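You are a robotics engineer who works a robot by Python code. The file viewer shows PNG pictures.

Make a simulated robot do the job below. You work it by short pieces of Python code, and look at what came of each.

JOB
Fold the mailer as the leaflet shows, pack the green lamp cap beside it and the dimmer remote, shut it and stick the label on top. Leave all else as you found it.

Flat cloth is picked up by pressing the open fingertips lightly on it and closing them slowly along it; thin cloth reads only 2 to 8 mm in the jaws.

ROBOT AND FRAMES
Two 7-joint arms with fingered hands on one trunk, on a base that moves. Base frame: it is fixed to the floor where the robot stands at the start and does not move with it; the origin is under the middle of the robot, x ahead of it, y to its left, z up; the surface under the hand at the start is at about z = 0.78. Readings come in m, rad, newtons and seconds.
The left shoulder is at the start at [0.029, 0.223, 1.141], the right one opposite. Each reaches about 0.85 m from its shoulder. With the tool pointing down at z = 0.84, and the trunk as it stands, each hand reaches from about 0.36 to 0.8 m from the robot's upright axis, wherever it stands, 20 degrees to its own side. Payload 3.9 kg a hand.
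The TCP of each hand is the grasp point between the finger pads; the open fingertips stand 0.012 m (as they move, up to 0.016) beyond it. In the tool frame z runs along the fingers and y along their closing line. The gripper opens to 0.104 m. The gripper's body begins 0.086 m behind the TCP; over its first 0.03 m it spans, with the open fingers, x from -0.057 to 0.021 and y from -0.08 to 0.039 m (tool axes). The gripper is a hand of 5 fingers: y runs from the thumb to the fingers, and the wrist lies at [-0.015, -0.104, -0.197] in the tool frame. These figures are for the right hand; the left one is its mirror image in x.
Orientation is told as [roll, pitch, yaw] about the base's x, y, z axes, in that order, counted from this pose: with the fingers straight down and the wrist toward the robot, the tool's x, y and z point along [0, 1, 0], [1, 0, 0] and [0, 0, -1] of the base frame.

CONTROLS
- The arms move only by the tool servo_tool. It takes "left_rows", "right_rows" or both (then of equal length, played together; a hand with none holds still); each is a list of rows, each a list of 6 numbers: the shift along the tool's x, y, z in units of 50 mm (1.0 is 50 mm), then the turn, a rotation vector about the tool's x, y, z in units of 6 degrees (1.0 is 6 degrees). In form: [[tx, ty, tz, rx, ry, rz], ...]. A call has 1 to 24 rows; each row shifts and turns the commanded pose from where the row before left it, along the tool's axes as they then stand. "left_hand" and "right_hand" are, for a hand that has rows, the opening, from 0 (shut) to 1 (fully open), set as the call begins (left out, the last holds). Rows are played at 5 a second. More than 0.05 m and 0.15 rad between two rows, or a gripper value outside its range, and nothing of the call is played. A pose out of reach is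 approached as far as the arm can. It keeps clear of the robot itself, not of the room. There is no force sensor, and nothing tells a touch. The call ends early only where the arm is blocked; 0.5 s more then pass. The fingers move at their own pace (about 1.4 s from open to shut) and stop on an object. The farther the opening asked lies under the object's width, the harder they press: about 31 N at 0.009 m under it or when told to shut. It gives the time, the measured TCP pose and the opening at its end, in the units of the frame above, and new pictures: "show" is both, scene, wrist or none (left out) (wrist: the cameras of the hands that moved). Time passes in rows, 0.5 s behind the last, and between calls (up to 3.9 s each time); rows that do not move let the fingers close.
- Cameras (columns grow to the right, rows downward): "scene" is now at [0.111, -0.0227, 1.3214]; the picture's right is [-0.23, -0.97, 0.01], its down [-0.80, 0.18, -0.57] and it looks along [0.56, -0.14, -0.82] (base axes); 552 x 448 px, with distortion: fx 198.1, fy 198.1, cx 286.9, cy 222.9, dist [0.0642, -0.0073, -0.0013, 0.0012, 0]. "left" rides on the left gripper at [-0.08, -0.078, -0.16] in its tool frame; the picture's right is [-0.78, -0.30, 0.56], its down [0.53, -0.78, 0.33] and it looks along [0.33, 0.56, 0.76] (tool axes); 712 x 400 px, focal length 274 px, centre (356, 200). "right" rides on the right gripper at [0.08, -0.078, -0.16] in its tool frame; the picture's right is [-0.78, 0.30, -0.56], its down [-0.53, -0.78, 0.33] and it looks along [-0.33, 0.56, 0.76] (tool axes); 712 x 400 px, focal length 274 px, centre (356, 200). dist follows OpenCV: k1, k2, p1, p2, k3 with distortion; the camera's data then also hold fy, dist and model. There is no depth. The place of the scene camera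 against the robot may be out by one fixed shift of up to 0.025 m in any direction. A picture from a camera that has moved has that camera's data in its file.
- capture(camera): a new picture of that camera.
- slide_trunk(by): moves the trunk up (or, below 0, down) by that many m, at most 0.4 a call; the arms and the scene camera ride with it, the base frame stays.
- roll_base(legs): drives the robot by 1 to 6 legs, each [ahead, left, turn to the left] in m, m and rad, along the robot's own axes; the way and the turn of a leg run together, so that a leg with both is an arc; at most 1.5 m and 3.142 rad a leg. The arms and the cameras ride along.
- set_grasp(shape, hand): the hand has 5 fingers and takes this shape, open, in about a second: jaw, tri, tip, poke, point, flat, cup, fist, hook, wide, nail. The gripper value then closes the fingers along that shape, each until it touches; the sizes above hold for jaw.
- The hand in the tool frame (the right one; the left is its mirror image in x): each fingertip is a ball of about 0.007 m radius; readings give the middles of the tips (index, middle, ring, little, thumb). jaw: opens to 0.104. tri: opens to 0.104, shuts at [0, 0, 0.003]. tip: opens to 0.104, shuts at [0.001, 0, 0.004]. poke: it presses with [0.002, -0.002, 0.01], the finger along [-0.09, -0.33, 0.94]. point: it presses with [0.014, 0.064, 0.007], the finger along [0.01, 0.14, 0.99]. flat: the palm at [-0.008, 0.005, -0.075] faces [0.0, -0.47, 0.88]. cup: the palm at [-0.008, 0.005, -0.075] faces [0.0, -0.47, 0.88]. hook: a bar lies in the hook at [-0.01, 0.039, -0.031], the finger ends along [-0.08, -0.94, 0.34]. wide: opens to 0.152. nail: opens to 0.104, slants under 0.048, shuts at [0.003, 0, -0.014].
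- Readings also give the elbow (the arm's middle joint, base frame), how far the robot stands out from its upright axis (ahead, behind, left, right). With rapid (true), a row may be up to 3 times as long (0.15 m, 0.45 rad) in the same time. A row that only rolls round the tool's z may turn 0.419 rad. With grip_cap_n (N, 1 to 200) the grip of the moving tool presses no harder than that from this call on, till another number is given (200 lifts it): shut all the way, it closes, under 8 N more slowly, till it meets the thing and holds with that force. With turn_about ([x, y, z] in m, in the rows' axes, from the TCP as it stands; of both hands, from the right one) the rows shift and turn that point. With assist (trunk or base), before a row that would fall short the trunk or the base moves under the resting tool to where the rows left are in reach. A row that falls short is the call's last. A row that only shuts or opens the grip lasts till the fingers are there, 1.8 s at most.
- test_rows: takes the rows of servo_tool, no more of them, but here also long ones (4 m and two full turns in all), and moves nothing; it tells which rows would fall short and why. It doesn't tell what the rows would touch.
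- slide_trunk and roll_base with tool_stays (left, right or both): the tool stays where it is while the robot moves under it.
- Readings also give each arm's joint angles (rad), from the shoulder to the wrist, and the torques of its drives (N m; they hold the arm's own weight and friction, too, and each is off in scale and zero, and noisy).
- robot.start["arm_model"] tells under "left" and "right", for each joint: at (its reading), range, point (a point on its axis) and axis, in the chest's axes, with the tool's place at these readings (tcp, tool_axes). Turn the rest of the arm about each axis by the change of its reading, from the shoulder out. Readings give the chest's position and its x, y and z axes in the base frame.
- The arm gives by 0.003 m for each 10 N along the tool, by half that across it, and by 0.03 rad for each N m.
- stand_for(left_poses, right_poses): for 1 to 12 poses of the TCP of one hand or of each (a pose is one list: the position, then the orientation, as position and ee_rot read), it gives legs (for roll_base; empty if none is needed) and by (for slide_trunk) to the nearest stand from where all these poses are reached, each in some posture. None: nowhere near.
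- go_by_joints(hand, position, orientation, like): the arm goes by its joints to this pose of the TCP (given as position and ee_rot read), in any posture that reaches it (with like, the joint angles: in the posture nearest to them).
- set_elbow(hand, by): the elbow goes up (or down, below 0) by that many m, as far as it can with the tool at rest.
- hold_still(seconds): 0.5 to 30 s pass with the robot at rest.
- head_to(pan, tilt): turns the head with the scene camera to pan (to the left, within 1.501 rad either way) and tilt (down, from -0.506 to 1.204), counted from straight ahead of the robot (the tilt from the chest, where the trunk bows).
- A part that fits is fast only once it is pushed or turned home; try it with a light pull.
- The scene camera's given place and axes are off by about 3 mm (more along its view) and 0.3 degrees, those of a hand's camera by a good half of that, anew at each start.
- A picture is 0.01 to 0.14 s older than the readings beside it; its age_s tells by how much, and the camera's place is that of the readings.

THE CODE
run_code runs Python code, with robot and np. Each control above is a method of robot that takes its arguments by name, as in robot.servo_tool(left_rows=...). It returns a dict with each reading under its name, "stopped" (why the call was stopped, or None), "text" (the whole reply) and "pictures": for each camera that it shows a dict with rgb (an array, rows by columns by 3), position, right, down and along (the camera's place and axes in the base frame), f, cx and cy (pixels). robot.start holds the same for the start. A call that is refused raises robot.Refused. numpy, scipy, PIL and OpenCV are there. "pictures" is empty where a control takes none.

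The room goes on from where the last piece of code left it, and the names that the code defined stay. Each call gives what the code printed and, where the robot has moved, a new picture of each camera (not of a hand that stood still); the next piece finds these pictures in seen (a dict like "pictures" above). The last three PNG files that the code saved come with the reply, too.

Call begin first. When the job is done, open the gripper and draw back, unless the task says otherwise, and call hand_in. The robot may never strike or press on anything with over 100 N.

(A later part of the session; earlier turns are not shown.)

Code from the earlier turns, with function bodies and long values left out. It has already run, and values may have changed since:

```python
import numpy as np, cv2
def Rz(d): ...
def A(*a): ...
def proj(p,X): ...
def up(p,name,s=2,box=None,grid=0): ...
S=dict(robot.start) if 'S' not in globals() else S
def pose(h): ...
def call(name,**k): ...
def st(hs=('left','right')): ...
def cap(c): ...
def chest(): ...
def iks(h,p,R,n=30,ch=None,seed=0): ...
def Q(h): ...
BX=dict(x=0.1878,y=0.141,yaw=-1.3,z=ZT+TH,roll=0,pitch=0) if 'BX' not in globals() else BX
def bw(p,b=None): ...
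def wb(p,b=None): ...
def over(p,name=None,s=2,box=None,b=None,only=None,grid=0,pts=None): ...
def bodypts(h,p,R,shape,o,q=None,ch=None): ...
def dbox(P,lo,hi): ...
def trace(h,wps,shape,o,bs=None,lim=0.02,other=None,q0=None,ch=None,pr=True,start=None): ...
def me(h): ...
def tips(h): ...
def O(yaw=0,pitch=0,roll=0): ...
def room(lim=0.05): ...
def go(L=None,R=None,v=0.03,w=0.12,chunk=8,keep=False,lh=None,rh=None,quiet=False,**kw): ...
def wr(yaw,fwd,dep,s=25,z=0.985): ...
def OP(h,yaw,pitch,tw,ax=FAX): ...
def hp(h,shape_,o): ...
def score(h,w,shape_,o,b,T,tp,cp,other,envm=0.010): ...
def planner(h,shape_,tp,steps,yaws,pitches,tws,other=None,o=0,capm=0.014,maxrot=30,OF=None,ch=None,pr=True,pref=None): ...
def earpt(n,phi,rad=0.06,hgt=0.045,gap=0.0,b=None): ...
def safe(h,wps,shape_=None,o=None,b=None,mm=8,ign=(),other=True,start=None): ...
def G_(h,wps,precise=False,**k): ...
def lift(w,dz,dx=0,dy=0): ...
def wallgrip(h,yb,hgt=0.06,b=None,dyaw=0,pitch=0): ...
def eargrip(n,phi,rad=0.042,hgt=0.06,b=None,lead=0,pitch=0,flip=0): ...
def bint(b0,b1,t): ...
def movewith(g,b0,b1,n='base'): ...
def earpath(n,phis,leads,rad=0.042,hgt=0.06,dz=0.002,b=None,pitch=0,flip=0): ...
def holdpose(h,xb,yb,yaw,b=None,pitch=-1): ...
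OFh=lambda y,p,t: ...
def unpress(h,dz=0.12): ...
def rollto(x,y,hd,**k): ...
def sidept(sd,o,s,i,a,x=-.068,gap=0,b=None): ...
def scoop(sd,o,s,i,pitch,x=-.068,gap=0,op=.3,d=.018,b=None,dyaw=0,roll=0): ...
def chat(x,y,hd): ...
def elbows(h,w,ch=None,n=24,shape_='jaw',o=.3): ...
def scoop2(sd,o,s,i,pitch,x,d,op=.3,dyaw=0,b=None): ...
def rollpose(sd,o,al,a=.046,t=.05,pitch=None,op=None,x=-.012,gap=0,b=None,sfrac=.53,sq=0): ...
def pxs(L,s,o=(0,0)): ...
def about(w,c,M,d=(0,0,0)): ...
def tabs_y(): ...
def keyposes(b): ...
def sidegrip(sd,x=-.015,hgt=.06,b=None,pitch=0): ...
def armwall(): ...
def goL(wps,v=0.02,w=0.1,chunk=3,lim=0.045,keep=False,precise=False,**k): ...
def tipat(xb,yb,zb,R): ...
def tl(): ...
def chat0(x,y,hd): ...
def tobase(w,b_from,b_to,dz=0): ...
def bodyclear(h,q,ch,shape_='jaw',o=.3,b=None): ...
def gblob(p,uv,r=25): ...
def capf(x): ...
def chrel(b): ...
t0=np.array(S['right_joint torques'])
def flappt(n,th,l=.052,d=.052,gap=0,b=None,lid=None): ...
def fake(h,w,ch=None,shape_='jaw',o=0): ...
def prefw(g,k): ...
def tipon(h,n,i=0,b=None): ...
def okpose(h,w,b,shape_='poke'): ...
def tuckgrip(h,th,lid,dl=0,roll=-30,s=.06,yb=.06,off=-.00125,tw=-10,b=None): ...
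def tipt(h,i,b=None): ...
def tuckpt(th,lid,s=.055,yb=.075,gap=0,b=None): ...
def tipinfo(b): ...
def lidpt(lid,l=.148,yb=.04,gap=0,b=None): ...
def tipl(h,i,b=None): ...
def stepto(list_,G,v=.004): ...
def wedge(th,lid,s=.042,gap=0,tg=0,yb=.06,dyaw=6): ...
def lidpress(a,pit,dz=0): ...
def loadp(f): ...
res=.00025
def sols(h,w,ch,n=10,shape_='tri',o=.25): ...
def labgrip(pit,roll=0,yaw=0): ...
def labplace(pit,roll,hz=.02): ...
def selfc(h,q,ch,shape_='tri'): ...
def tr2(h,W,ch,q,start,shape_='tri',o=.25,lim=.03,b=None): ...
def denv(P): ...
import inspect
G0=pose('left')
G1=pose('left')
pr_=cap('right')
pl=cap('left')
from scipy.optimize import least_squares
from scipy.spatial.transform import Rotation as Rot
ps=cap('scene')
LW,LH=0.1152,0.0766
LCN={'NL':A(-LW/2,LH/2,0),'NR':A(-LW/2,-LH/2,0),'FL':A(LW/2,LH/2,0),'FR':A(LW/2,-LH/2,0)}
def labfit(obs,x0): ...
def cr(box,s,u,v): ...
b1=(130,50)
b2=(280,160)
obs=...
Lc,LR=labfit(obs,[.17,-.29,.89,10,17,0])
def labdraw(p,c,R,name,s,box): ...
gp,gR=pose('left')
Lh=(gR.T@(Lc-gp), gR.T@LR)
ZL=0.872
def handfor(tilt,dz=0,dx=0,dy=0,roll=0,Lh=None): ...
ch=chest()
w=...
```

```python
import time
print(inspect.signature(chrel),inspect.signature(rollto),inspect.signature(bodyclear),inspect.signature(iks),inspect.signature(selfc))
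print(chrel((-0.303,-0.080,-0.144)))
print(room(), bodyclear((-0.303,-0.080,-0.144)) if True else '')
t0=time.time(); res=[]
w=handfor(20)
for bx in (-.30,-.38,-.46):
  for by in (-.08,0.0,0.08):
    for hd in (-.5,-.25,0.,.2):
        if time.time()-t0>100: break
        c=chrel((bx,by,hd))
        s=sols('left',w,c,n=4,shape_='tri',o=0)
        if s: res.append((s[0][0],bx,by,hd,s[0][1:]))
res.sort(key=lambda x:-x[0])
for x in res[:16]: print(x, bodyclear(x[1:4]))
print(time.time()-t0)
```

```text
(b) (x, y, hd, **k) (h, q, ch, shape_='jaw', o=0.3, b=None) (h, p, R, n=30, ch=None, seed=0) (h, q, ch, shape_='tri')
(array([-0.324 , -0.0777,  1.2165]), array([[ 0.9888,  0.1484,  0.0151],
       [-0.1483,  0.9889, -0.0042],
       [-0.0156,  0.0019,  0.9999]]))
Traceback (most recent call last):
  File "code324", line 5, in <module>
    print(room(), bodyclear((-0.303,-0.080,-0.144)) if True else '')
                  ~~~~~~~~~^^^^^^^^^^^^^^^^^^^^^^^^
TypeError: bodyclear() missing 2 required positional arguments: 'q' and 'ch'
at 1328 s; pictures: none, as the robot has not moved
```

```python
print({k:S[k] for k in S if 'out' in k or 'stand' in k})
t0=time.time(); res=[]
w=handfor(20)
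for bx in (-.32,-.40,-.48):
  for by in (-.08,0.0,0.08):
    for hd in (-.5,-.25,0.,.2):
        if time.time()-t0>100: break
        c=chrel((bx,by,hd))
        s=sols('left',w,c,n=4,shape_='tri',o=0)
        if s: res.append((s[0][0],bx,by,hd,s[0][1:]))
res.sort(key=lambda x:-x[0])
for x in res[:20]: print(x)
print(time.time()-t0)
```

```text
{'stands out': [0.612, 0.348, 0.288, 0.556], "right joints allow a turn about the tool's z of": [1.222, -0.349], 'right hand out of reach, approached as far as the arm can': "row 3 (row 3: the arm would meet the robot's body; short by 0.004 m and 0.0 rad)", "left joints allow a turn about the tool's z of": [2.793, -0.524], 'left hand out of reach, approached as far as the arm can': 'row 4 (row 4: joint 4 at its end (1 is at the shoulder); short by 0.005 m and 0.0 rad)'}
(np.float64(0.076), -0.48, -0.08, 0.2, ('self', 0.16, array([ 0.6,  0.1, -0.9,  0.9, -2.6, -0.6, -2.8]), array([-0.31,  0.21,  0.96])))
(np.float64(0.067), -0.48, 0.08, 0.2, ('self', 0.19, array([ 0.8, -0.2, -1.1,  0.6,  0.9,  0.8, -0. ]), array([-0.27,  0.26,  0.99])))
(np.float64(0.062), -0.48, 0.08, -0.25, ('self', 0.63, array([ 0.4,  0.2, -0.7,  1.2,  1.1,  0.6, -0.4]), array([-0.26,  0.32,  0.93])))
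(np.float64(0.061), -0.4, 0.08, -0.5, ('self', 0.69, array([-0.1,  0.3, -0.3,  1.7,  1.1,  0.6, -0.6]), array([-0.24,  0.34,  0.9 ])))
(np.float64(0.053), -0.48, 0.08, 0.0, ('self', 0.43, array([ 0.6,  0. , -0.9,  0.9,  1. ,  0.7, -0.2]), array([-0.27,  0.3 ,  0.95])))
(np.float64(0.038), -0.4, 0.08, -0.25, ('self', 0.63, array([ 0.2,  0.2, -0.6,  1.5,  1.1,  0.6, -0.6]), array([-0.25,  0.34,  0.9 ])))
(np.float64(0.025), -0.4, 0.08, 0.2, ('self', 0.25, array([ 0.5, -0. , -1.1,  1.1, -2. , -0.7,  2.8]), array([-0.26,  0.32,  0.94])))
(np.float64(0.015), -0.4, 0.08, 0.0, ('self', 0.5, array([ 0.4,  0.1, -0.8,  1.3,  1. ,  0.6, -0.5]), array([-0.26,  0.32,  0.91])))
(np.float64(0.005), -0.32, 0.08, -0.5, ('self', 0.59, array([-0.3,  0.2, -0.3,  1.8,  0.9,  0.7, -0.7]), array([-0.23,  0.35,  0.9 ])))
(np.float64(-0.0), -0.32, 0.08, 0.2, ('self', 0.45, array([ 0.3,  0.1, -1.1,  1.4, -2. , -0.7,  2.6]), array([-0.24,  0.34,  0.91])))
(np.float64(-0.003), -0.32, 0.08, 0.0, ('self', 0.51, array([ 0.2,  0.2, -0.9,  1.5, -2.1, -0.6,  2.5]), array([-0.24,  0.34,  0.9 ])))
(np.float64(-0.006), -0.32, 0.08, -0.25, ('self', 0.59, array([-0.1,  0.2, -0.6,  1.7,  1. ,  0.6, -0.7]), array([-0.24,  0.34,  0.89])))
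(np.float64(-0.023), -0.48, -0.08, -0.5, ('self', 0.33, array([ 0.1, -0.1,  0.6,  1.6, -0.9,  0.6,  1.2]), array([-0.34,  0.08,  0.89])))
(np.float64(-0.024), -0.48, -0.08, 0.0, ('self', 0.26, array([ 0.4, -0.1,  0.2,  1.1, -0.9,  0.6,  1.1]), array([-0.33,  0.1 ,  0.92])))
(np.float64(-0.029), -0.48, -0.08, -0.25, ('self', 0.33, array([ 0.2, -0.1,  0.4,  1.4, -0.9,  0.6,  1.1]), array([-0.34,  0.1 ,  0.9 ])))
(np.float64(-0.059), -0.4, -0.08, -0.25, ('self', 0.23, array([-0. , -0.2,  0.4,  1.6, -1. ,  0.6,  1.2]), array([-0.34,  0.09,  0.89])))
(np.float64(-0.062), -0.4, -0.08, 0.0, ('self', 0.24, array([ 0.1, -0.2,  0.1,  1.5, -1. ,  0.6,  1.2]), array([-0.34,  0.09,  0.9 ])))
(np.float64(-0.069), -0.32, -0.08, 0.2, ('self', 0.23, array([-0.1, -0.2, -0.1,  1.6, -1. ,  0.6,  1.2]), array([-0.34,  0.09,  0.89])))
(np.float64(-0.072), -0.32, -0.08, 0.0, ('self', 0.21, array([-0.2, -0.2,  0.1,  1.7, -1. ,  0.6,  1.2]), array([-0.34,  0.08,  0.9 ])))
(np.float64(-0.073), -0.4, -0.08, -0.5, ('self', 0.17, array([-0.1, -0.2,  0.7,  1.8, -1. ,  0.7,  1.2]), array([-0.33,  0.07,  0.9 ])))
4.675424337387085
at 1328 s; pictures: none, as the robot has not moved
```

```python
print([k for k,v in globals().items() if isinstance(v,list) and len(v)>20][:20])
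def ride(w,c0,c1):
    return (c1[0]+c1[1]@(c0[1].T@(w[0]-c0[0])), c1[1]@c0[1].T@w[1])
c0=chest()
for b in ((-.42,.06,-.3),(-.44,.07,-.25),(-.40,.07,-.45),(-.45,.05,-.35)):
    c1=chrel(b); print('BASE',b)
    s0=ride((gp+A(0,0,.04),gR),c0,c1); print(' start',s0[0].round(3))
    W=[handfor(18,dz=.04),handfor(18),handfor(12),lift(handfor(12),0,dx=-.04)]
    tr2('left',W,c1,Q('left'),s0,'tri',0.0)
```

```text
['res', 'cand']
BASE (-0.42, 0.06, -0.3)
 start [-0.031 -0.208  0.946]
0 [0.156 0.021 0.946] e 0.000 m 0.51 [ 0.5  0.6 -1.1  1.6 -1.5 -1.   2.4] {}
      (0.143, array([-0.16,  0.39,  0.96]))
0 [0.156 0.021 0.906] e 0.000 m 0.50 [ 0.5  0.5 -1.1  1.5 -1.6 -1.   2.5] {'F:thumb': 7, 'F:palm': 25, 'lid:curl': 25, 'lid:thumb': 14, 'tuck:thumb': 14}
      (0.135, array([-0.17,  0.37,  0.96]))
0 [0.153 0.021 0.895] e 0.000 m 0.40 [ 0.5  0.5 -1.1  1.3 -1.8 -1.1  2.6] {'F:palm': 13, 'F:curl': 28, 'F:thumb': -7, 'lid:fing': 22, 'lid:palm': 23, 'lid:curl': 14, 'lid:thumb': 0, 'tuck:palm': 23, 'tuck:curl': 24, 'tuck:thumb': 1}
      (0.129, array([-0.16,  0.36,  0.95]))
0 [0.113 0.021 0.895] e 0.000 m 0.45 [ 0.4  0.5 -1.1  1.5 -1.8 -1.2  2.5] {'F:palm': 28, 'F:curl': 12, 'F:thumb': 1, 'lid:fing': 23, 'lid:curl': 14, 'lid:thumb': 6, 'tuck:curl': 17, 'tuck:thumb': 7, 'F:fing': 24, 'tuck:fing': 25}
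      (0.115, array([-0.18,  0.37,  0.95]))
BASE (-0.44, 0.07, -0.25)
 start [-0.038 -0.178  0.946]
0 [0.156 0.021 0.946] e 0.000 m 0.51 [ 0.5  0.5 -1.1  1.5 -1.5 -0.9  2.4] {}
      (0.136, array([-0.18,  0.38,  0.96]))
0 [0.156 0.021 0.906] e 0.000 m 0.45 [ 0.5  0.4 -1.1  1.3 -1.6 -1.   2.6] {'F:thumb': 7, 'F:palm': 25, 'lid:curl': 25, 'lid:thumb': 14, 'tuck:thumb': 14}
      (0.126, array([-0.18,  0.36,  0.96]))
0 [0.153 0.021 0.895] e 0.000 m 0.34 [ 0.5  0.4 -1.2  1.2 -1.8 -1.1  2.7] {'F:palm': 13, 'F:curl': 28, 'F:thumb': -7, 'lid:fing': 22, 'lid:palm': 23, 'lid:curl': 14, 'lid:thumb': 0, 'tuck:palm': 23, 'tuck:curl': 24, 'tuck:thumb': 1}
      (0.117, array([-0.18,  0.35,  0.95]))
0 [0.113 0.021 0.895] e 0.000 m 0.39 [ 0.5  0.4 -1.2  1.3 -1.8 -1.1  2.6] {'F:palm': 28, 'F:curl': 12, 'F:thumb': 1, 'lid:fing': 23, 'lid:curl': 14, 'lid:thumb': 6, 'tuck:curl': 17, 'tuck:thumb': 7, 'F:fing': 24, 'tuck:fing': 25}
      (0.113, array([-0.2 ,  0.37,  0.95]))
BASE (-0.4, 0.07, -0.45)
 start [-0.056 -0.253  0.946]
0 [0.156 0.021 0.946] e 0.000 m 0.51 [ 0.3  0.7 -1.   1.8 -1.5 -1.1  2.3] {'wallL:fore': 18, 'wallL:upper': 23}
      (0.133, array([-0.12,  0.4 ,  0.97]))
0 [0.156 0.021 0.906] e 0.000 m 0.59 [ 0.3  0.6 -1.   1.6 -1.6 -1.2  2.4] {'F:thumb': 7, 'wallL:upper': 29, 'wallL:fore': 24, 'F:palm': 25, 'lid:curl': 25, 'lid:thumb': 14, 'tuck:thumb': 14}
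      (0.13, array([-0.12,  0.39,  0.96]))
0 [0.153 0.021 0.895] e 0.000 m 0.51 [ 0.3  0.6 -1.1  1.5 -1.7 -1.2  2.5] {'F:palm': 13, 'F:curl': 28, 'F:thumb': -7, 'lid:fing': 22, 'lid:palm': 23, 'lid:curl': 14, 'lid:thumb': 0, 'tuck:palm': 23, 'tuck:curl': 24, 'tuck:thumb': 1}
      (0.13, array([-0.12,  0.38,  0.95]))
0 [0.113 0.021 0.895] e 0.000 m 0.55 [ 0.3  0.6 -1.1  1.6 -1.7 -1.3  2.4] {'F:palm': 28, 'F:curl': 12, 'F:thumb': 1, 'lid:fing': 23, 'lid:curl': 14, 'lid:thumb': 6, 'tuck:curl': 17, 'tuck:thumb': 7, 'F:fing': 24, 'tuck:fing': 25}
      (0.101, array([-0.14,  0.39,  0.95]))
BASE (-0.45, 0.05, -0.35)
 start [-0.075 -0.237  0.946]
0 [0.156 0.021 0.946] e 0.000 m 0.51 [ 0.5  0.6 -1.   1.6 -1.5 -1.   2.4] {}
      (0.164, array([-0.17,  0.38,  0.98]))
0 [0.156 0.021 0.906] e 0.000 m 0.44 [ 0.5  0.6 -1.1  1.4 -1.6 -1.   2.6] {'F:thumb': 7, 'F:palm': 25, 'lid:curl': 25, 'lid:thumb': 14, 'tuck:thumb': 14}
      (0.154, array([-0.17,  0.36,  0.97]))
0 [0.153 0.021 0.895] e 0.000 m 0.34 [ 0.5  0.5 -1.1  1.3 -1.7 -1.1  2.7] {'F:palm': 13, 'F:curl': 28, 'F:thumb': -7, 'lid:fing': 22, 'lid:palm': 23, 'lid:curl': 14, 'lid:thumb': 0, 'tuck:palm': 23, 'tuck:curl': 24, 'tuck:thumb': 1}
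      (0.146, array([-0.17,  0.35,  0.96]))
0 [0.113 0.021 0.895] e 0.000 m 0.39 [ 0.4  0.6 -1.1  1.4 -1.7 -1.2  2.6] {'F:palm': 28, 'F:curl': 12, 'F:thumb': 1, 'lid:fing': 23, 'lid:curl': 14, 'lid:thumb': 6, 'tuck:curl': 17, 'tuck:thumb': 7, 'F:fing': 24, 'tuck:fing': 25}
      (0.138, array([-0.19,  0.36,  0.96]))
at 1328 s; pictures: none, as the robot has not moved
```

```python
for b in ((-.42,.02,-.3),(-.40,.02,-.4),(-.42,.0,-.4),(-.38,.01,-.3)):
    c1=chrel(b); print('BASE',b)
    s0=ride((gp+A(0,0,.04),gR),c0,c1); print(' start',s0[0].round(3))
    W=[handfor(18,dz=.04),handfor(16),lift(handfor(16),0,dx=-.04)]
    tr2('left',W,c1,Q('left'),s0,'tri',0.0)
```

```text
BASE (-0.42, 0.02, -0.3)
 start [-0.031 -0.248  0.946]
0 [0.156 0.021 0.946] e 0.000 m 0.52 [ 0.4  0.7 -1.1  1.7 -1.5 -1.   2.4] {}
      (0.157, array([-0.17,  0.38,  0.98]))
0 [0.155 0.021 0.903] e 0.000 m 0.41 [ 0.4  0.6 -1.1  1.5 -1.7 -1.1  2.6] {'F:thumb': 2, 'lid:thumb': 9, 'tuck:thumb': 10, 'F:palm': 21, 'lid:fing': 29, 'lid:palm': 30, 'lid:curl': 21, 'tuck:palm': 30}
      (0.152, array([-0.17,  0.36,  0.97]))
0 [0.115 0.021 0.903] e 0.000 m 0.45 [ 0.3  0.6 -1.1  1.6 -1.7 -1.1  2.5] {'F:curl': 20, 'F:thumb': 9, 'lid:fing': 29, 'lid:curl': 22, 'lid:thumb': 14, 'tuck:curl': 24, 'tuck:thumb': 15}
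      (0.127, array([-0.19,  0.37,  0.96]))
BASE (-0.4, 0.02, -0.4)
 start [-0.04  -0.285  0.946]
0 [0.156 0.021 0.946] e 0.000 m 0.52 [ 0.3  0.8 -1.   1.8 -1.5 -1.1  2.4] {'wallL:fore': 29}
      (0.145, array([-0.13,  0.39,  0.99]))
0 [0.155 0.021 0.903] e 0.000 m 0.48 [ 0.3  0.7 -1.1  1.6 -1.6 -1.2  2.5] {'F:thumb': 2, 'lid:thumb': 9, 'tuck:thumb': 10, 'F:palm': 21, 'lid:fing': 29, 'lid:palm': 30, 'lid:curl': 21, 'tuck:palm': 30}
      (0.143, array([-0.14,  0.37,  0.97]))
0 [0.115 0.021 0.903] e 0.000 m 0.51 [ 0.2  0.7 -1.1  1.7 -1.7 -1.2  2.5] {'F:curl': 20, 'F:thumb': 9, 'lid:fing': 29, 'lid:curl': 22, 'lid:thumb': 14, 'tuck:curl': 24, 'tuck:thumb': 15}
      (0.109, array([-0.15,  0.38,  0.97]))
BASE (-0.42, 0.0, -0.4)
 start [-0.06  -0.305  0.946]
0 [0.156 0.021 0.946] e 0.000 m 0.52 [ 0.3  0.8 -1.   1.7 -1.5 -1.1  2.5] {}
      (0.166, array([-0.15,  0.38,  1.  ]))
0 [0.155 0.021 0.903] e 0.000 m 0.41 [ 0.3  0.8 -1.   1.6 -1.6 -1.1  2.6] {'F:thumb': 2, 'lid:thumb': 9, 'tuck:thumb': 10, 'F:palm': 21, 'lid:fing': 29, 'lid:palm': 30, 'lid:curl': 21, 'tuck:palm': 30}
      (0.163, array([-0.15,  0.36,  0.98]))
0 [0.115 0.021 0.903] e 0.000 m 0.44 [ 0.2  0.8 -1.1  1.7 -1.7 -1.2  2.5] {'F:curl': 20, 'F:thumb': 9, 'lid:fing': 29, 'lid:curl': 22, 'lid:thumb': 14, 'tuck:curl': 24, 'tuck:thumb': 15}
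      (0.128, array([-0.17,  0.37,  0.98]))
BASE (-0.38, 0.01, -0.3)
 start [ 0.009 -0.258  0.946]
0 [0.156 0.021 0.946] e 0.000 m 0.52 [ 0.3  0.7 -1.1  1.8 -1.5 -1.1  2.4] {}
      (0.133, array([-0.15,  0.39,  0.98]))
0 [0.155 0.021 0.903] e 0.000 m 0.47 [ 0.3  0.7 -1.1  1.6 -1.7 -1.1  2.5] {'F:thumb': 2, 'lid:thumb': 9, 'tuck:thumb': 10, 'F:palm': 21, 'lid:fing': 29, 'lid:palm': 30, 'lid:curl': 21, 'tuck:palm': 30}
      (0.13, array([-0.15,  0.37,  0.97]))
0 [0.115 0.021 0.903] e 0.000 m 0.51 [ 0.3  0.7 -1.1  1.7 -1.7 -1.2  2.5] {'F:curl': 20, 'F:thumb': 9, 'lid:fing': 29, 'lid:curl': 22, 'lid:thumb': 14, 'tuck:curl': 24, 'tuck:thumb': 15}
      (0.1, array([-0.17,  0.38,  0.96]))
at 1328 s; pictures: none, as the robot has not moved
```

```python
goL([(gp+A(0,0,.04),G0[1])],v=0.012)
print({k:S[k] for k in S if 'head' in k})
r=call('head_to',pan=1.5,tilt=0.8); pa=cap('scene'); up(pa,'a.png',2)
r=call('head_to',pan=-1.5,tilt=0.8); pb=cap('scene'); up(pb,'b.png',2)
```

```text
left at [ 0.1236 -0.2855  0.9458] err [ 1.  -1.4 -0.3] elb [-0.12  0.13  0.92] wall 286 {}
{'robot x, y, heading': [-0.303, -0.0801, -0.144], 'head pan, tilt': [0.199, 0.85]}
at 1335 s; pictures: scene, left, a.png, b.png
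```

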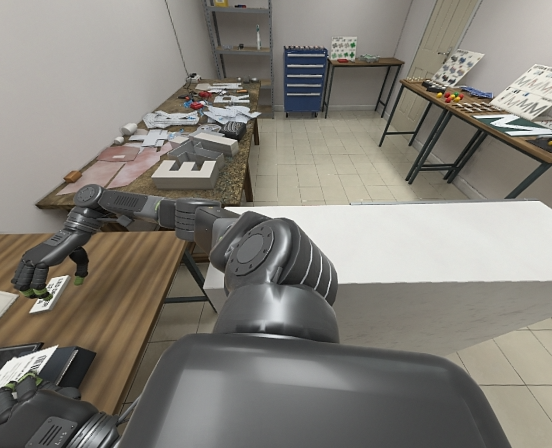

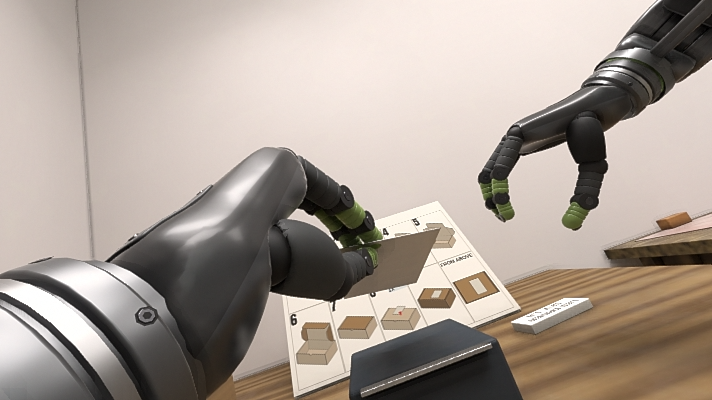

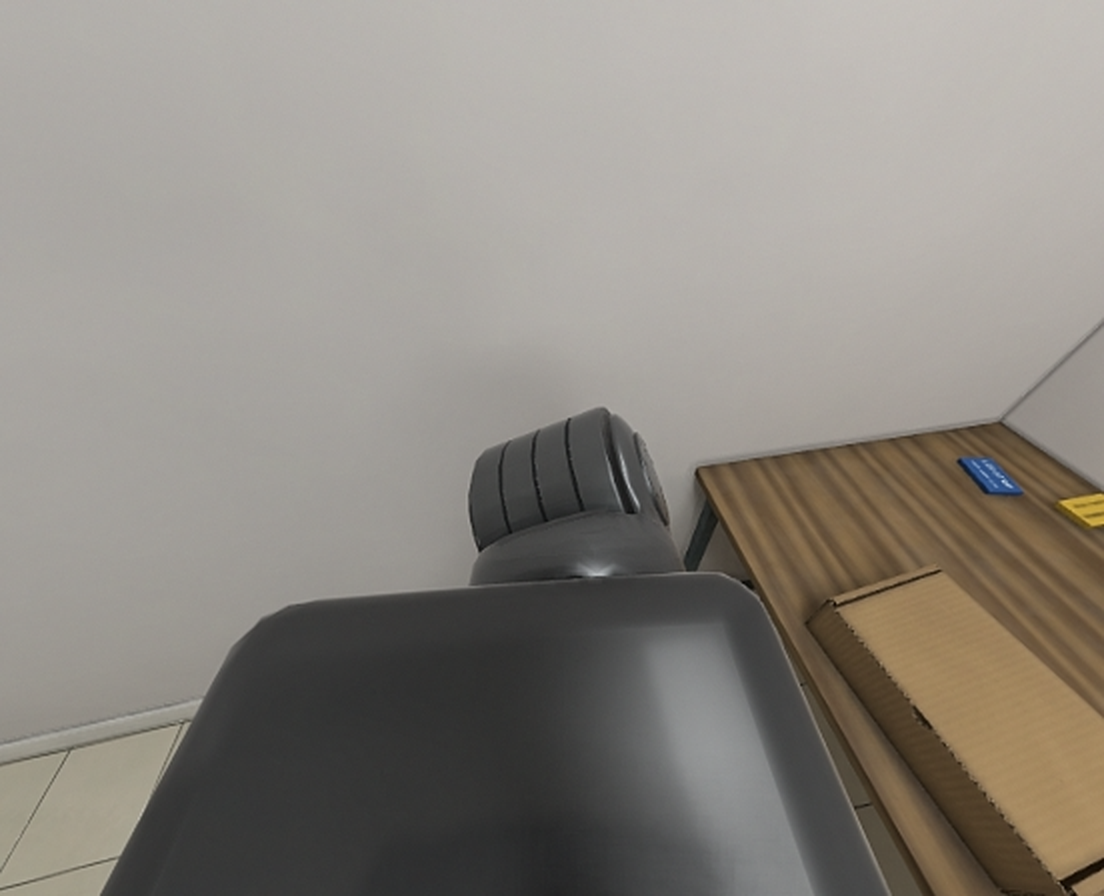

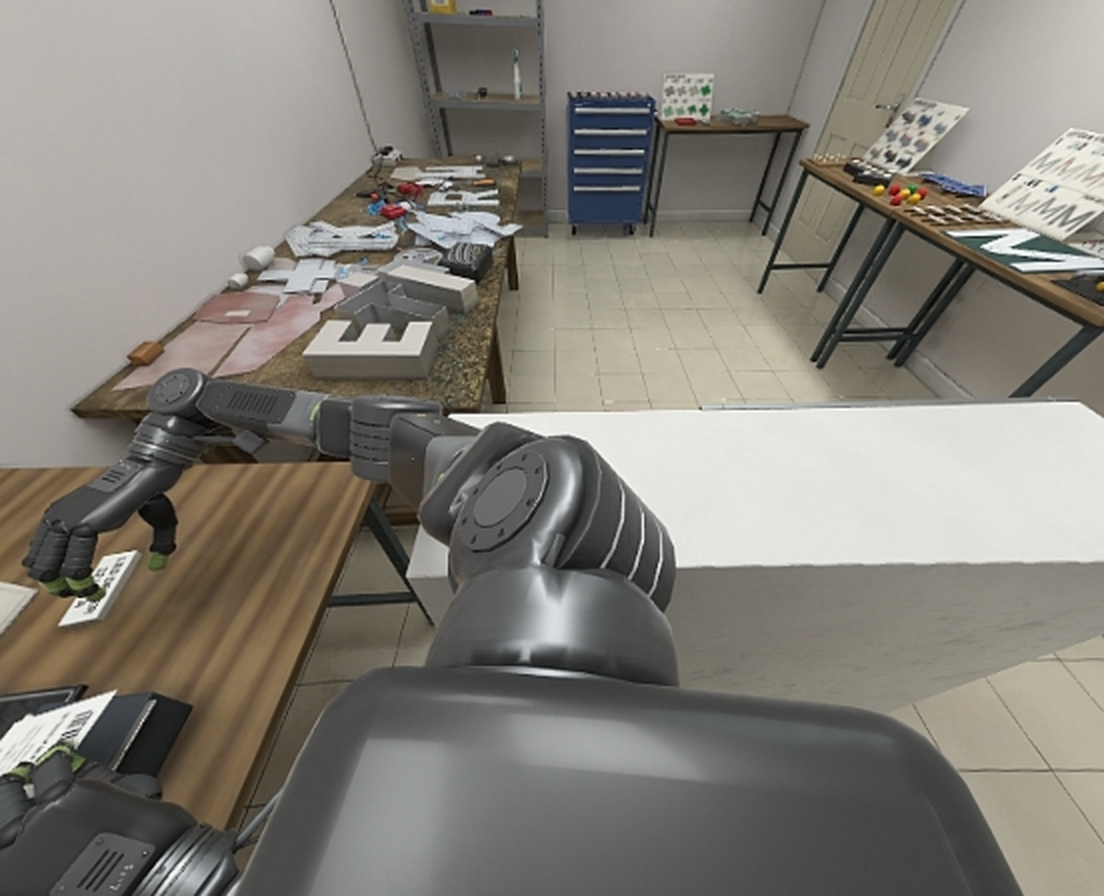

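```python
call('head_to',pan=0.3,tilt=0.8)
rp=pose('right')
W=[(rp[0]+A(.02,0.03,.06),rp[1])]
print(trace('right',W,'jaw',.4))
go(R=W,v=0.02)
c0=chest()
for b in ((-.36,-.025,-.21),(-.42,.03,-.28)):
    c1=chrel(b)
    for h,sh,o in (('left','tri',0),('right','jaw',.4)):
        w=ride(pose(h),c0,c1); P,r,t=bodypts(h,*w,sh,o,Q(h),c1); d=denv(P)
        print(b,h,w[0].round(3),{k:round((v-r).min()*1000) for k,v in d.items() if (v-r).min()<.15})
```

```text
0 [ 0.222 -0.442  0.99 ] e 0.000 m 0.52 [ 1.   0.7 -0.7  0.9  2.1 -1.5 -1.4] {}
[ 1.0366  0.7167 -0.6791  0.8541  2.089  -1.4587 -1.4371]
right at [ 0.2193 -0.44    0.9918] err [-2.9  1.8  2.1] [0. 0. 0.] w 0.0417 elb [-0.13 -0.55  1.1 ] 
(-0.36, -0.025, -0.21) left [ 0.053 -0.258  0.945] {'table': 148, 'block': 120, 'cab': 148}
(-0.36, -0.025, -0.21) right [ 0.137 -0.419  0.992] {'block': 138, 'cab': 84}
(-0.42, 0.03, -0.28) left [-0.025 -0.231  0.945] {}
(-0.42, 0.03, -0.28) right [ 0.049 -0.397  0.992] {'cab': 84}
at 1338 s; pictures: scene, right
```

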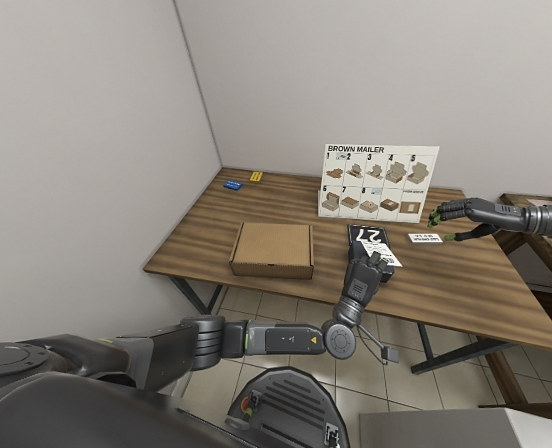

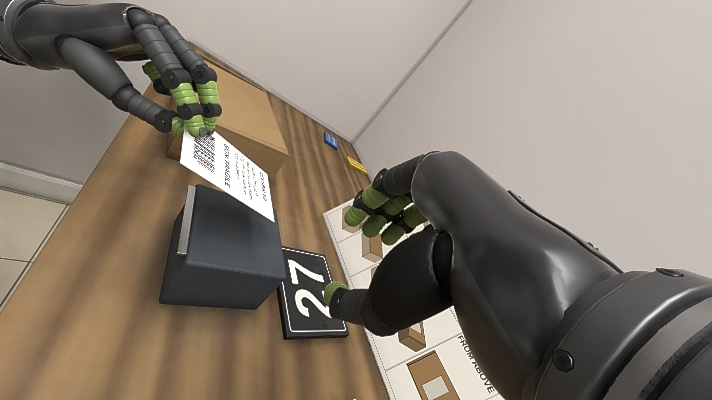

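```python
rollto(-.42,.03,-.28)
st(); print(room())
pl=cap('left'); up(pl,'b.png',4,box=(280,160,500,330))
```

```text
[] [-0.413, 0.0295, -0.294]
left p [-0.0246 -0.2336  0.944 ] rpy [-29.9 -71.4  -7.9] w 0.0 tri q [ 0.42  0.08 -1.3   1.53 -1.58 -1.03  1.96] elb [-0.208  0.209  0.919]
right p [ 0.0487 -0.4014  0.9895] rpy [ -0.1 -30.   60. ] w 0.0417 jaw q [ 1.03  0.74 -0.7   0.9   2.12 -1.43 -1.42] elb [-0.313 -0.452  1.097]
t 1340.5 base [-0.413, 0.0295, -0.294] chest [-0.4362, 0.0339, 1.2158]
{}
at 1341 s; pictures: scene, right, left, b.png
```

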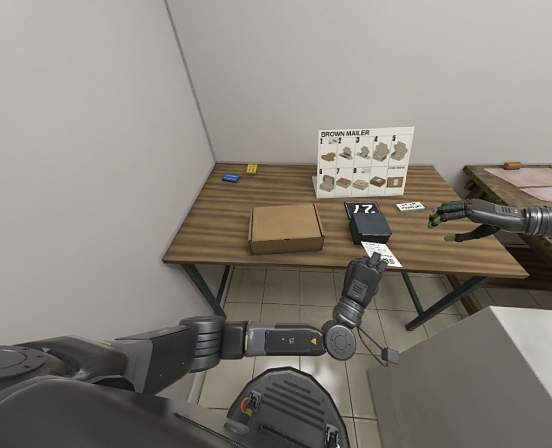

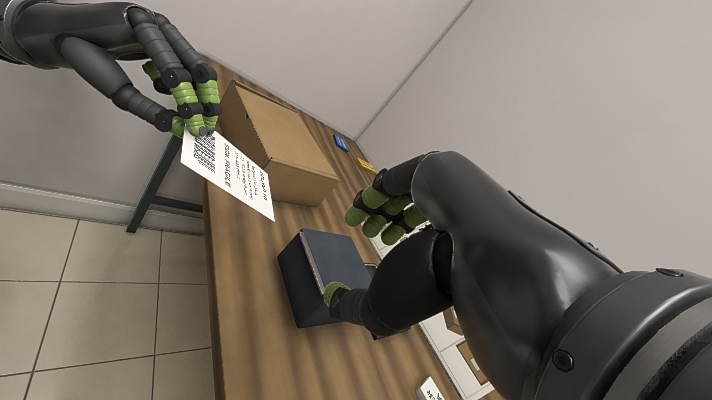

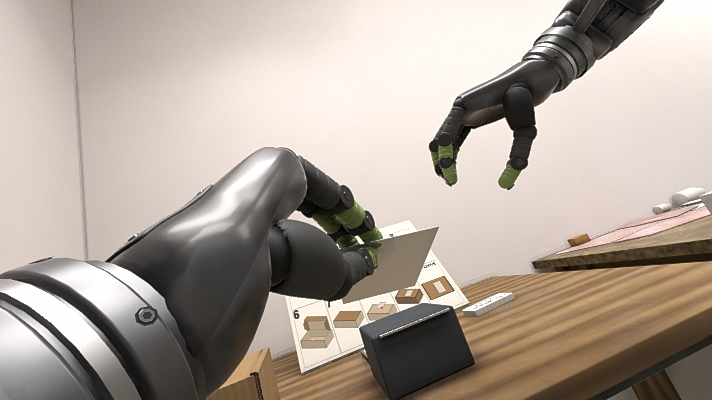

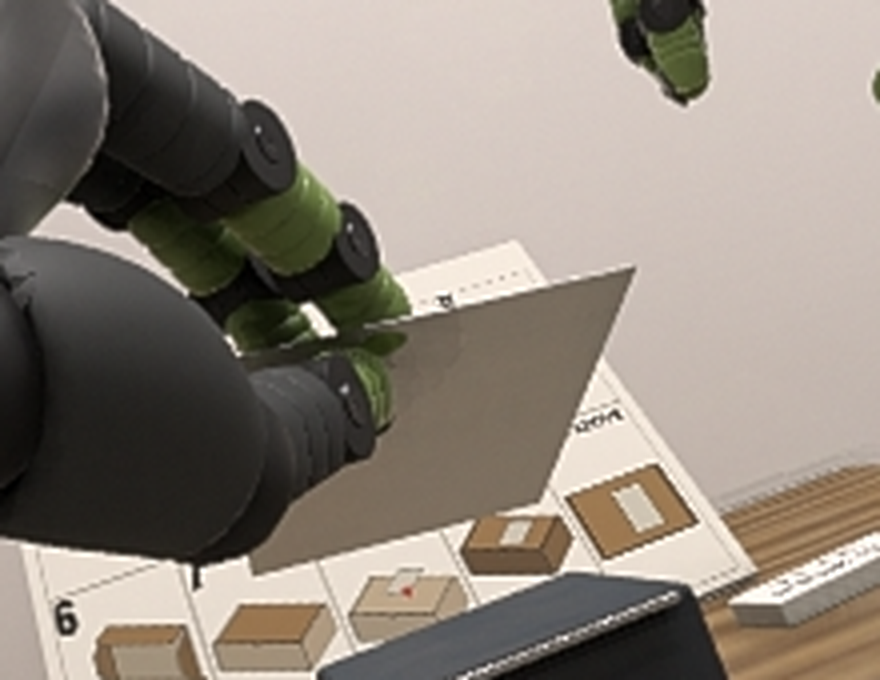

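```python
wA=handfor(17,dz=.05)
w0=pose('left')
mid=(A(0.09,-.12,wA[0][2]),wA[1])
print(tr2('left',[mid,wA],chest(),Q('left'),pose('left'),'tri',0.0))
goL([mid,wA],v=0.025,w=0.08,chunk=4,precise=True)
st(('left',))
pl=cap('left'); up(pl,'b.png',4,box=(280,160,500,330))
```

```text
0 [ 0.09  -0.12   0.955] e 0.000 m 0.50 [ 0.5  0.3 -1.1  1.6 -1.6 -1.1  2.1] {}
      (0.067, array([-0.18,  0.27,  0.93]))
0 [0.156 0.021 0.955] e 0.000 m 0.59 [ 0.4  0.7 -1.1  1.7 -1.5 -1.   2.4] {}
      (0.152, array([-0.16,  0.38,  0.98]))
[ 0.4485  0.6638 -1.0683  1.6704 -1.5311 -0.9978  2.4095]
left at [0.1558 0.0209 0.9568] err [ 0.2 -0.2  2.3] elb [-0.16  0.39  0.97] wall 36 {'left:wallL': 36}
left p [0.1558 0.0209 0.9568] rpy [-46.1 -71.6  18.2] w 0.0 tri q [ 0.44  0.66 -1.06  1.67 -1.53 -1.    2.4 ] elb [-0.164  0.386  0.974]
t 1346.0 base [-0.413, 0.0295, -0.294] chest [-0.4367, 0.0365, 1.2145]
at 1346 s; pictures: scene, left, b.png
```

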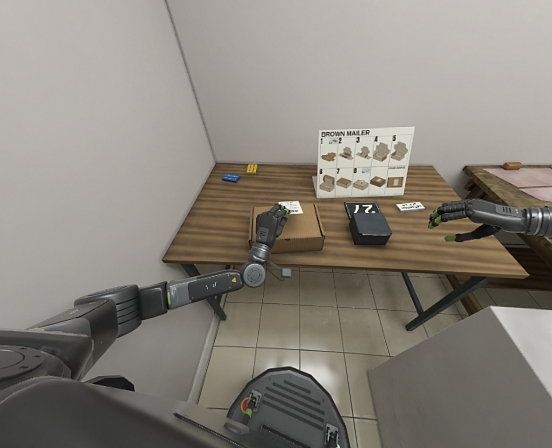

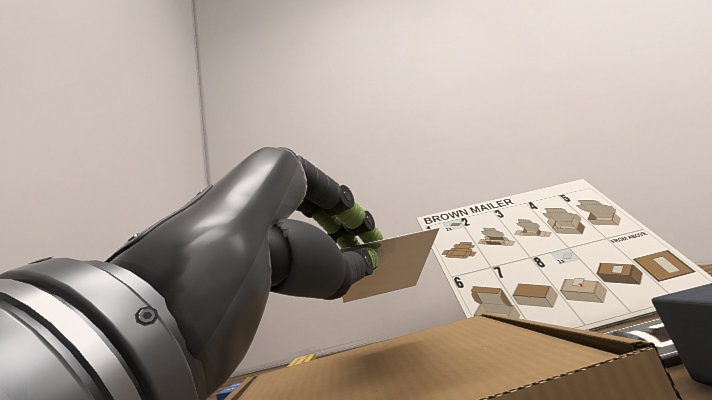

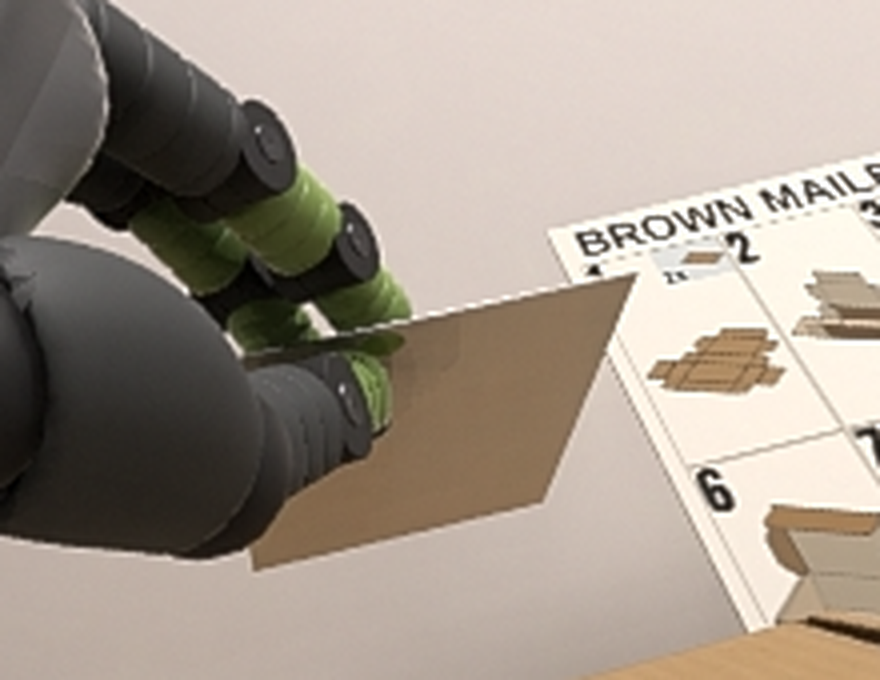

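```python
RW=O(65,28)
W=[(A(.15,-.28,1.0),RW),(A(.25,-.10,.95),RW)]
print(trace('right',W,'jaw',.4,other=me('left'),lim=.05))
pt=bw((.047,-.0196,0)); pt[2]=.884
print(trace('right',W+[(pt+A(0,0,.03),RW),(pt,RW)],'jaw',.0,other=me('left'),lim=.05))
```

```text
0 [ 0.15 -0.28  1.  ] e 0.000 m 0.53 [ 1.3  0.4 -0.8  0.6  2.  -1.4 -1.4] {}
1 [ 0.25 -0.1   0.95] e 0.039 m 0.09 [ 1.2 -0.  -0.9  0.4  2.  -1.1 -1.5] {}
[ 1.2463 -0.0325 -0.894   0.3649  1.9572 -1.1033 -1.4652]
0 [ 0.15 -0.28  1.  ] e 0.000 m 0.53 [ 1.3  0.4 -0.8  0.6  2.  -1.4 -1.4] {}
1 [ 0.25 -0.1   0.95] e 0.039 m 0.09 [ 1.2 -0.  -0.9  0.4  2.  -1.1 -1.5] {}
2 [0.249 0.011 0.914] e 0.046 m 0.18 [ 1.1 -0.2 -0.8  0.4  1.7 -1.  -1.4] {'lid:thumb': 29, 'lid:fing': 35, 'B:fing': 42}
3 [0.249 0.011 0.884] e 0.056 m 0.17 [ 1.1 -0.2 -0.7  0.4  1.7 -0.9 -1.5] {'B:fing': 17, 'B:thumb': 41, 'lid:fing': 5, 'lid:thumb': -1}
[ 1.0924 -0.2303 -0.7226  0.3649  1.6882 -0.9443 -1.4707]
at 1346 s; pictures: none, as the robot has not moved
```

```python
c0=chest()
for b in ((-.413,.03,-.294),(-.35,.02,-.2),(-.33,.01,-.15)):
    c1=chrel(b); print('BASE',b)
    W=[handfor(17,dz=.05),handfor(22,dz=-.012),lift(handfor(22,dz=-.012),0,dx=-.05)]
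    tr2('left',W,c1,Q('left'),pose('left'),'tri',0.0)
    for RW in (O(55,35),O(45,40)):
        W=[(A(.15,-.28,1.0),RW),(A(.25,-.10,.95),RW),(pt,RW)]
        print(trace('right',W,'jaw',.0,other=me('left'),lim=.05,ch=c1,q0=Q('right'),start=ride(pose('right'),c0,c1)))
```

```text
BASE (-0.413, 0.03, -0.294)
0 [0.156 0.021 0.955] e 0.000 m 0.60 [ 0.4  0.7 -1.1  1.7 -1.5 -1.   2.4] {}
      (0.151, array([-0.16,  0.38,  0.97]))
0 [0.159 0.021 0.901] e 0.000 m 0.51 [ 0.4  0.6 -1.1  1.5 -1.5 -1.   2.5] {'F:thumb': 6, 'lid:thumb': 11, 'tuck:thumb': 12, 'F:palm': 23, 'lid:fing': 26, 'lid:curl': 20}
      (0.146, array([-0.17,  0.37,  0.96]))
0 [0.109 0.021 0.901] e 0.000 m 0.54 [ 0.3  0.6 -1.1  1.7 -1.5 -1.1  2.4] {'F:curl': 20, 'F:thumb': 10, 'lid:fing': 27, 'lid:curl': 21, 'lid:thumb': 14, 'tuck:curl': 22, 'tuck:thumb': 15, 'F:fing': 26, 'tuck:fing': 29}
      (0.114, array([-0.19,  0.39,  0.96]))
0 [ 0.15 -0.28  1.  ] e 0.000 m 0.61 [ 1.1  0.5 -0.7  0.9  2.  -1.1 -1.3] {}
1 [ 0.25 -0.1   0.95] e 0.047 m 0.18 [ 1.2 -0.1 -0.7  0.2  2.  -1.  -1.6] {}
2 [0.249 0.011 0.884] e 0.070 m 0.16 [ 1.  -0.2 -0.5  0.4  1.7 -0.8 -1.5] {'lid:thumb': -2, 'sR:thumb': 49, 'iR:thumb': 49, 'lid:fing': 6, 'dR:thumb': 50, 'B:fing': 19, 'B:thumb': 41}
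[ 1.0361 -0.246  -0.5454  0.3649  1.6685 -0.8052 -1.5406]
0 [ 0.15 -0.28  1.  ] e 0.000 m 0.64 [ 0.9  0.6 -0.7  1.1  2.  -0.9 -1.2] {'cab:fore': 42, 'cab:upper': 47}
1 [ 0.25 -0.1   0.95] e 0.000 m 0.46 [ 1.1  0.1 -0.8  0.7  1.9 -0.7 -1.4] {'cab:upper': 45, 'cab:fore': 40}
2 [0.249 0.011 0.884] e 0.000 m 0.17 [ 1.  -0.2 -0.7  0.3  2.  -0.6 -1.7] {'lid:thumb': -2, 'sR:thumb': 49, 'iR:thumb': 49, 'lid:fing': 6, 'B:fing': 22, 'B:thumb': 41, 'F:wrist': 48, 'lid:wrist': 44, 'eFR:wrist': 47, 'oR:wrist': 45, 'sR:wrist': 42, 'iR:wrist': 43, 'dR:wrist': 46, 'other:fing': 50, 'other:palm': 42}
[ 1.0258 -0.2304 -0.6931  0.3394  2.0089 -0.6082 -1.6802]
BASE (-0.35, 0.02, -0.2)
0 [0.156 0.021 0.955] e 0.000 m 0.68 [ 0.4  0.6 -1.1  1.8 -1.6 -1.   2.3] {'wallL:fore': 26}
      (0.111, array([-0.15,  0.39,  0.96]))
0 [0.159 0.021 0.901] e 0.000 m 0.58 [ 0.4  0.6 -1.1  1.7 -1.6 -1.   2.4] {'wallL:fore': 29, 'F:thumb': 6, 'lid:thumb': 11, 'tuck:thumb': 12, 'F:palm': 23, 'lid:fing': 26, 'lid:curl': 20}
      (0.107, array([-0.16,  0.38,  0.95]))
0 [0.109 0.021 0.901] e 0.000 m 0.60 [ 0.3  0.6 -1.2  1.8 -1.6 -1.1  2.4] {'F:curl': 20, 'F:thumb': 10, 'lid:fing': 27, 'lid:curl': 21, 'lid:thumb': 14, 'tuck:curl': 22, 'tuck:thumb': 15, 'wallL:fore': 25, 'F:fing': 26, 'tuck:fing': 29, 'wallL:upper': 30}
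      (0.07, array([-0.18,  0.39,  0.95]))
0 [ 0.15 -0.28  1.  ] e 0.000 m 0.66 [ 0.8  0.8 -0.7  1.4  2.1 -1.  -1.1] {}
1 [ 0.25 -0.1   0.95] e 0.000 m 0.76 [ 1.   0.4 -0.9  1.1  1.9 -0.7 -1.1] {'cab:fore': 33, 'cab:upper': 38}
2 [0.249 0.011 0.884] e 0.000 m 0.53 [ 0.9  0.1 -0.9  1.   1.8 -0.6 -1.1] {'lid:thumb': -2, 'sR:thumb': 49, 'iR:thumb': 49, 'lid:fing': 6, 'dR:thumb': 50, 'B:fing': 19, 'B:thumb': 41}
[ 0.889   0.1298 -0.9496  0.9767  1.7832 -0.5761 -1.1402]
0 [ 0.15 -0.28  1.  ] e 0.000 m 0.71 [ 0.7  0.9 -0.6  1.6  2.1 -0.7 -1.1] {'cab:fore': 41, 'cab:upper': 46}
1 [ 0.25 -0.1   0.95] e 0.000 m 0.82 [ 0.9  0.4 -0.9  1.3  1.8 -0.5 -0.9] {'cab:upper': 23, 'cab:fore': 18}
2 [0.249 0.011 0.884] e 0.000 m 0.59 [ 0.8  0.2 -1.   1.1  1.7 -0.3 -0.9] {'cab:upper': 33, 'cab:fore': 28, 'lid:thumb': -2, 'sR:thumb': 49, 'iR:thumb': 49, 'lid:fing': 6, 'B:fing': 22, 'B:thumb': 41, 'F:wrist': 48, 'lid:wrist': 44, 'eFR:wrist': 47, 'oR:wrist': 45, 'sR:wrist': 42, 'iR:wrist': 43, 'dR:wrist': 46, 'other:fing': 50, 'other:palm': 42}
[ 0.8219  0.1886 -1.0222  1.1327  1.6559 -0.2931 -0.9341]
BASE (-0.33, 0.01, -0.15)
0 [0.156 0.021 0.955] e 0.000 m 0.68 [ 0.4  0.6 -1.1  1.8 -1.6 -1.   2.3] {'wallL:fore': 27}
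      (0.1, array([-0.15,  0.39,  0.96]))
0 [0.159 0.021 0.901] e 0.000 m 0.58 [ 0.4  0.6 -1.2  1.7 -1.6 -1.   2.4] {'wallL:fore': 30, 'F:thumb': 6, 'lid:thumb': 11, 'tuck:thumb': 12, 'F:palm': 23, 'lid:fing': 26, 'lid:curl': 20}
      (0.097, array([-0.16,  0.38,  0.95]))
0 [0.109 0.021 0.901] e 0.000 m 0.60 [ 0.3  0.6 -1.2  1.8 -1.6 -1.1  2.4] {'F:curl': 20, 'F:thumb': 10, 'lid:fing': 27, 'lid:curl': 21, 'lid:thumb': 14, 'tuck:curl': 22, 'tuck:thumb': 15, 'wallL:fore': 25, 'F:fing': 26, 'tuck:fing': 29}
      (0.058, array([-0.18,  0.39,  0.95]))
0 [ 0.15 -0.28  1.  ] e 0.000 m 0.71 [ 0.7  1.  -0.6  1.6  2.1 -0.9 -1.1] {}
1 [ 0.25 -0.1   0.95] e 0.000 m 0.77 [ 0.9  0.5 -0.9  1.3  1.8 -0.7 -1. ] {'cab:fore': 25, 'cab:upper': 30}
2 [0.249 0.011 0.884] e 0.000 m 0.65 [ 0.8  0.2 -1.   1.2  1.7 -0.5 -1. ] {'cab:upper': 32, 'cab:fore': 27, 'lid:thumb': -2, 'sR:thumb': 49, 'iR:thumb': 49, 'lid:fing': 6, 'dR:thumb': 50, 'B:fing': 19, 'B:thumb': 41}
[ 0.8461  0.2468 -1.0018  1.1674  1.6846 -0.4855 -0.9599]
0 [ 0.15 -0.28  1.  ] e 0.000 m 0.70 [ 0.5  1.  -0.6  1.7  2.1 -0.6 -1.1] {}
1 [ 0.25 -0.1   0.95] e 0.000 m 0.79 [ 0.9  0.6 -1.   1.4  1.7 -0.4 -0.7] {'cab:fore': 19, 'cab:upper': 24}
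2 [0.249 0.011 0.884] e 0.000 m 0.70 [ 0.8  0.3 -1.1  1.3  1.3 -0.2 -0.5] {'cab:upper': 21, 'cab:fore': 16, 'lid:thumb': -2, 'sR:thumb': 49, 'iR:thumb': 49, 'lid:fing': 6, 'B:fing': 22, 'B:thumb': 41, 'F:wrist': 48, 'lid:wrist': 44, 'eFR:wrist': 47, 'oR:wrist': 45, 'sR:wrist': 42, 'iR:wrist': 43, 'dR:wrist': 46, 'other:fing': 50, 'other:palm': 42}
[ 0.8131  0.3029 -1.1109  1.2932  1.3331 -0.1949 -0.5207]
at 1346 s; pictures: none, as the robot has not moved
```

```python
rollto(-.365,.005,-.225)
print(room(),armwall())
goL([handfor(17,dz=.04)],v=0.02,w=0.08,chunk=3,precise=True)
RW=O(58,27)
W=[(A(.17,-.28,1.0),RW),(A(.25,-.115,.955),RW)]
print(trace('right',W+[(pt,RW)],'jaw',.4,other=me('left'),lim=.05))
```

```text
[] [-0.3652, 0.0059, -0.223]
{'left:wallL': 47} 0.04676325482112037
left at [0.1543 0.0217 0.9459] err [-1.3  0.6  1.4] elb [-0.16  0.39  0.97] wall 32 {'left:wallL': 32}
0 [ 0.17 -0.28  1.  ] e 0.000 m 0.62 [ 1.   0.7 -0.8  1.2  2.  -1.1 -1.1] {}
1 [ 0.25  -0.115  0.955] e 0.000 m 0.64 [ 1.1  0.2 -0.9  0.9  1.8 -0.9 -1.1] {}
2 [0.249 0.011 0.884] e 0.000 m 0.38 [ 1.  -0.  -1.   0.7  1.7 -0.7 -1.1] {'lid:thumb': -7, 'eBR:thumb': 38, 'oR:thumb': 37, 'sR:thumb': 31, 'iR:thumb': 31, 'dR:thumb': 32, 'lid:fing': 14, 'B:fing': 20}
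[ 1.0269 -0.0254 -0.9955  0.7243  1.7343 -0.7003 -1.1229]
at 1350 s; pictures: scene, right, left
```

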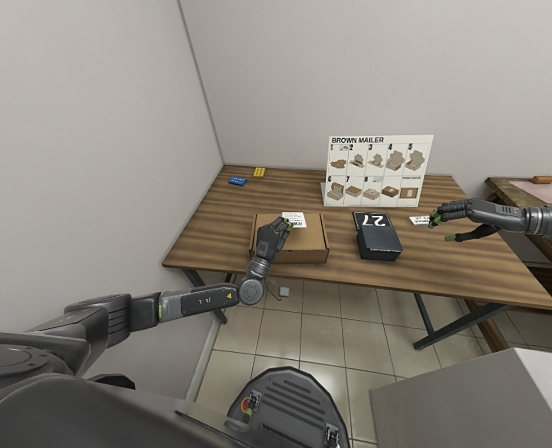

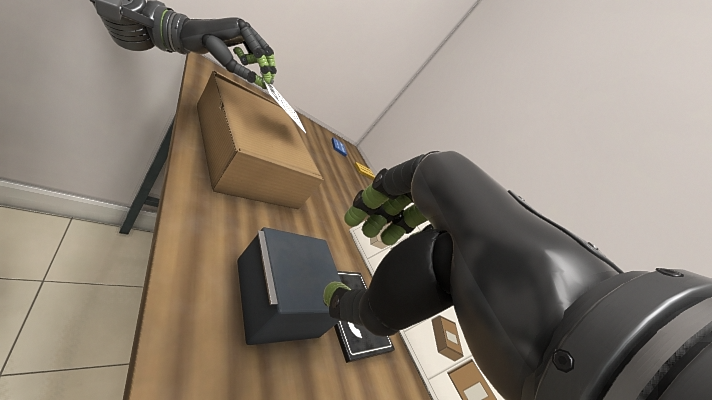

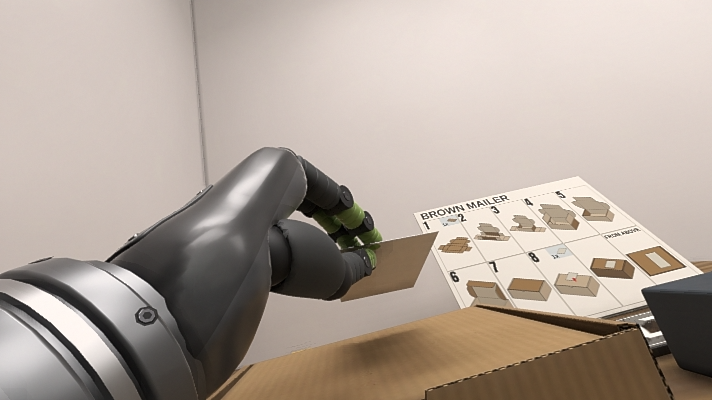

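```python
pr0=cap('right')
W=[(A(.17,-.28,1.0),RW),(A(.25,-.125,.965),RW)]
go(R=W,v=0.035,rh=0.0)
print(room()); st()
pr_=cap('right'); pl=cap('left')
over(pr_,'a.png',2); up(pl,'b.png',4,box=(280,160,500,330))
```

```text
right at [ 0.2503 -0.1237  0.966 ] err [0.3 1.3 1. ] [0.  0.1 0. ] w 0.0 elb [-0.13 -0.35  1.08] {'left:wallL': 31}
{'left:wallL': 31}
left p [0.156  0.0221 0.9441] rpy [-46.5 -71.3  18.3] w 0.0 tri q [ 0.37  0.68 -1.1   1.77 -1.59 -1.02  2.4 ] elb [-0.16   0.389  0.971]
right p [ 0.2503 -0.1237  0.966 ] rpy [  0.1 -27.   58. ] w 0.0 jaw q [ 1.11  0.26 -0.91  0.93  1.78 -0.92 -1.04] elb [-0.134 -0.346  1.079]
t 1354.0 base [-0.3652, 0.0059, -0.223] chest [-0.3874, 0.0122, 1.215]
at 1354 s; pictures: scene, right, a.png, b.png
```

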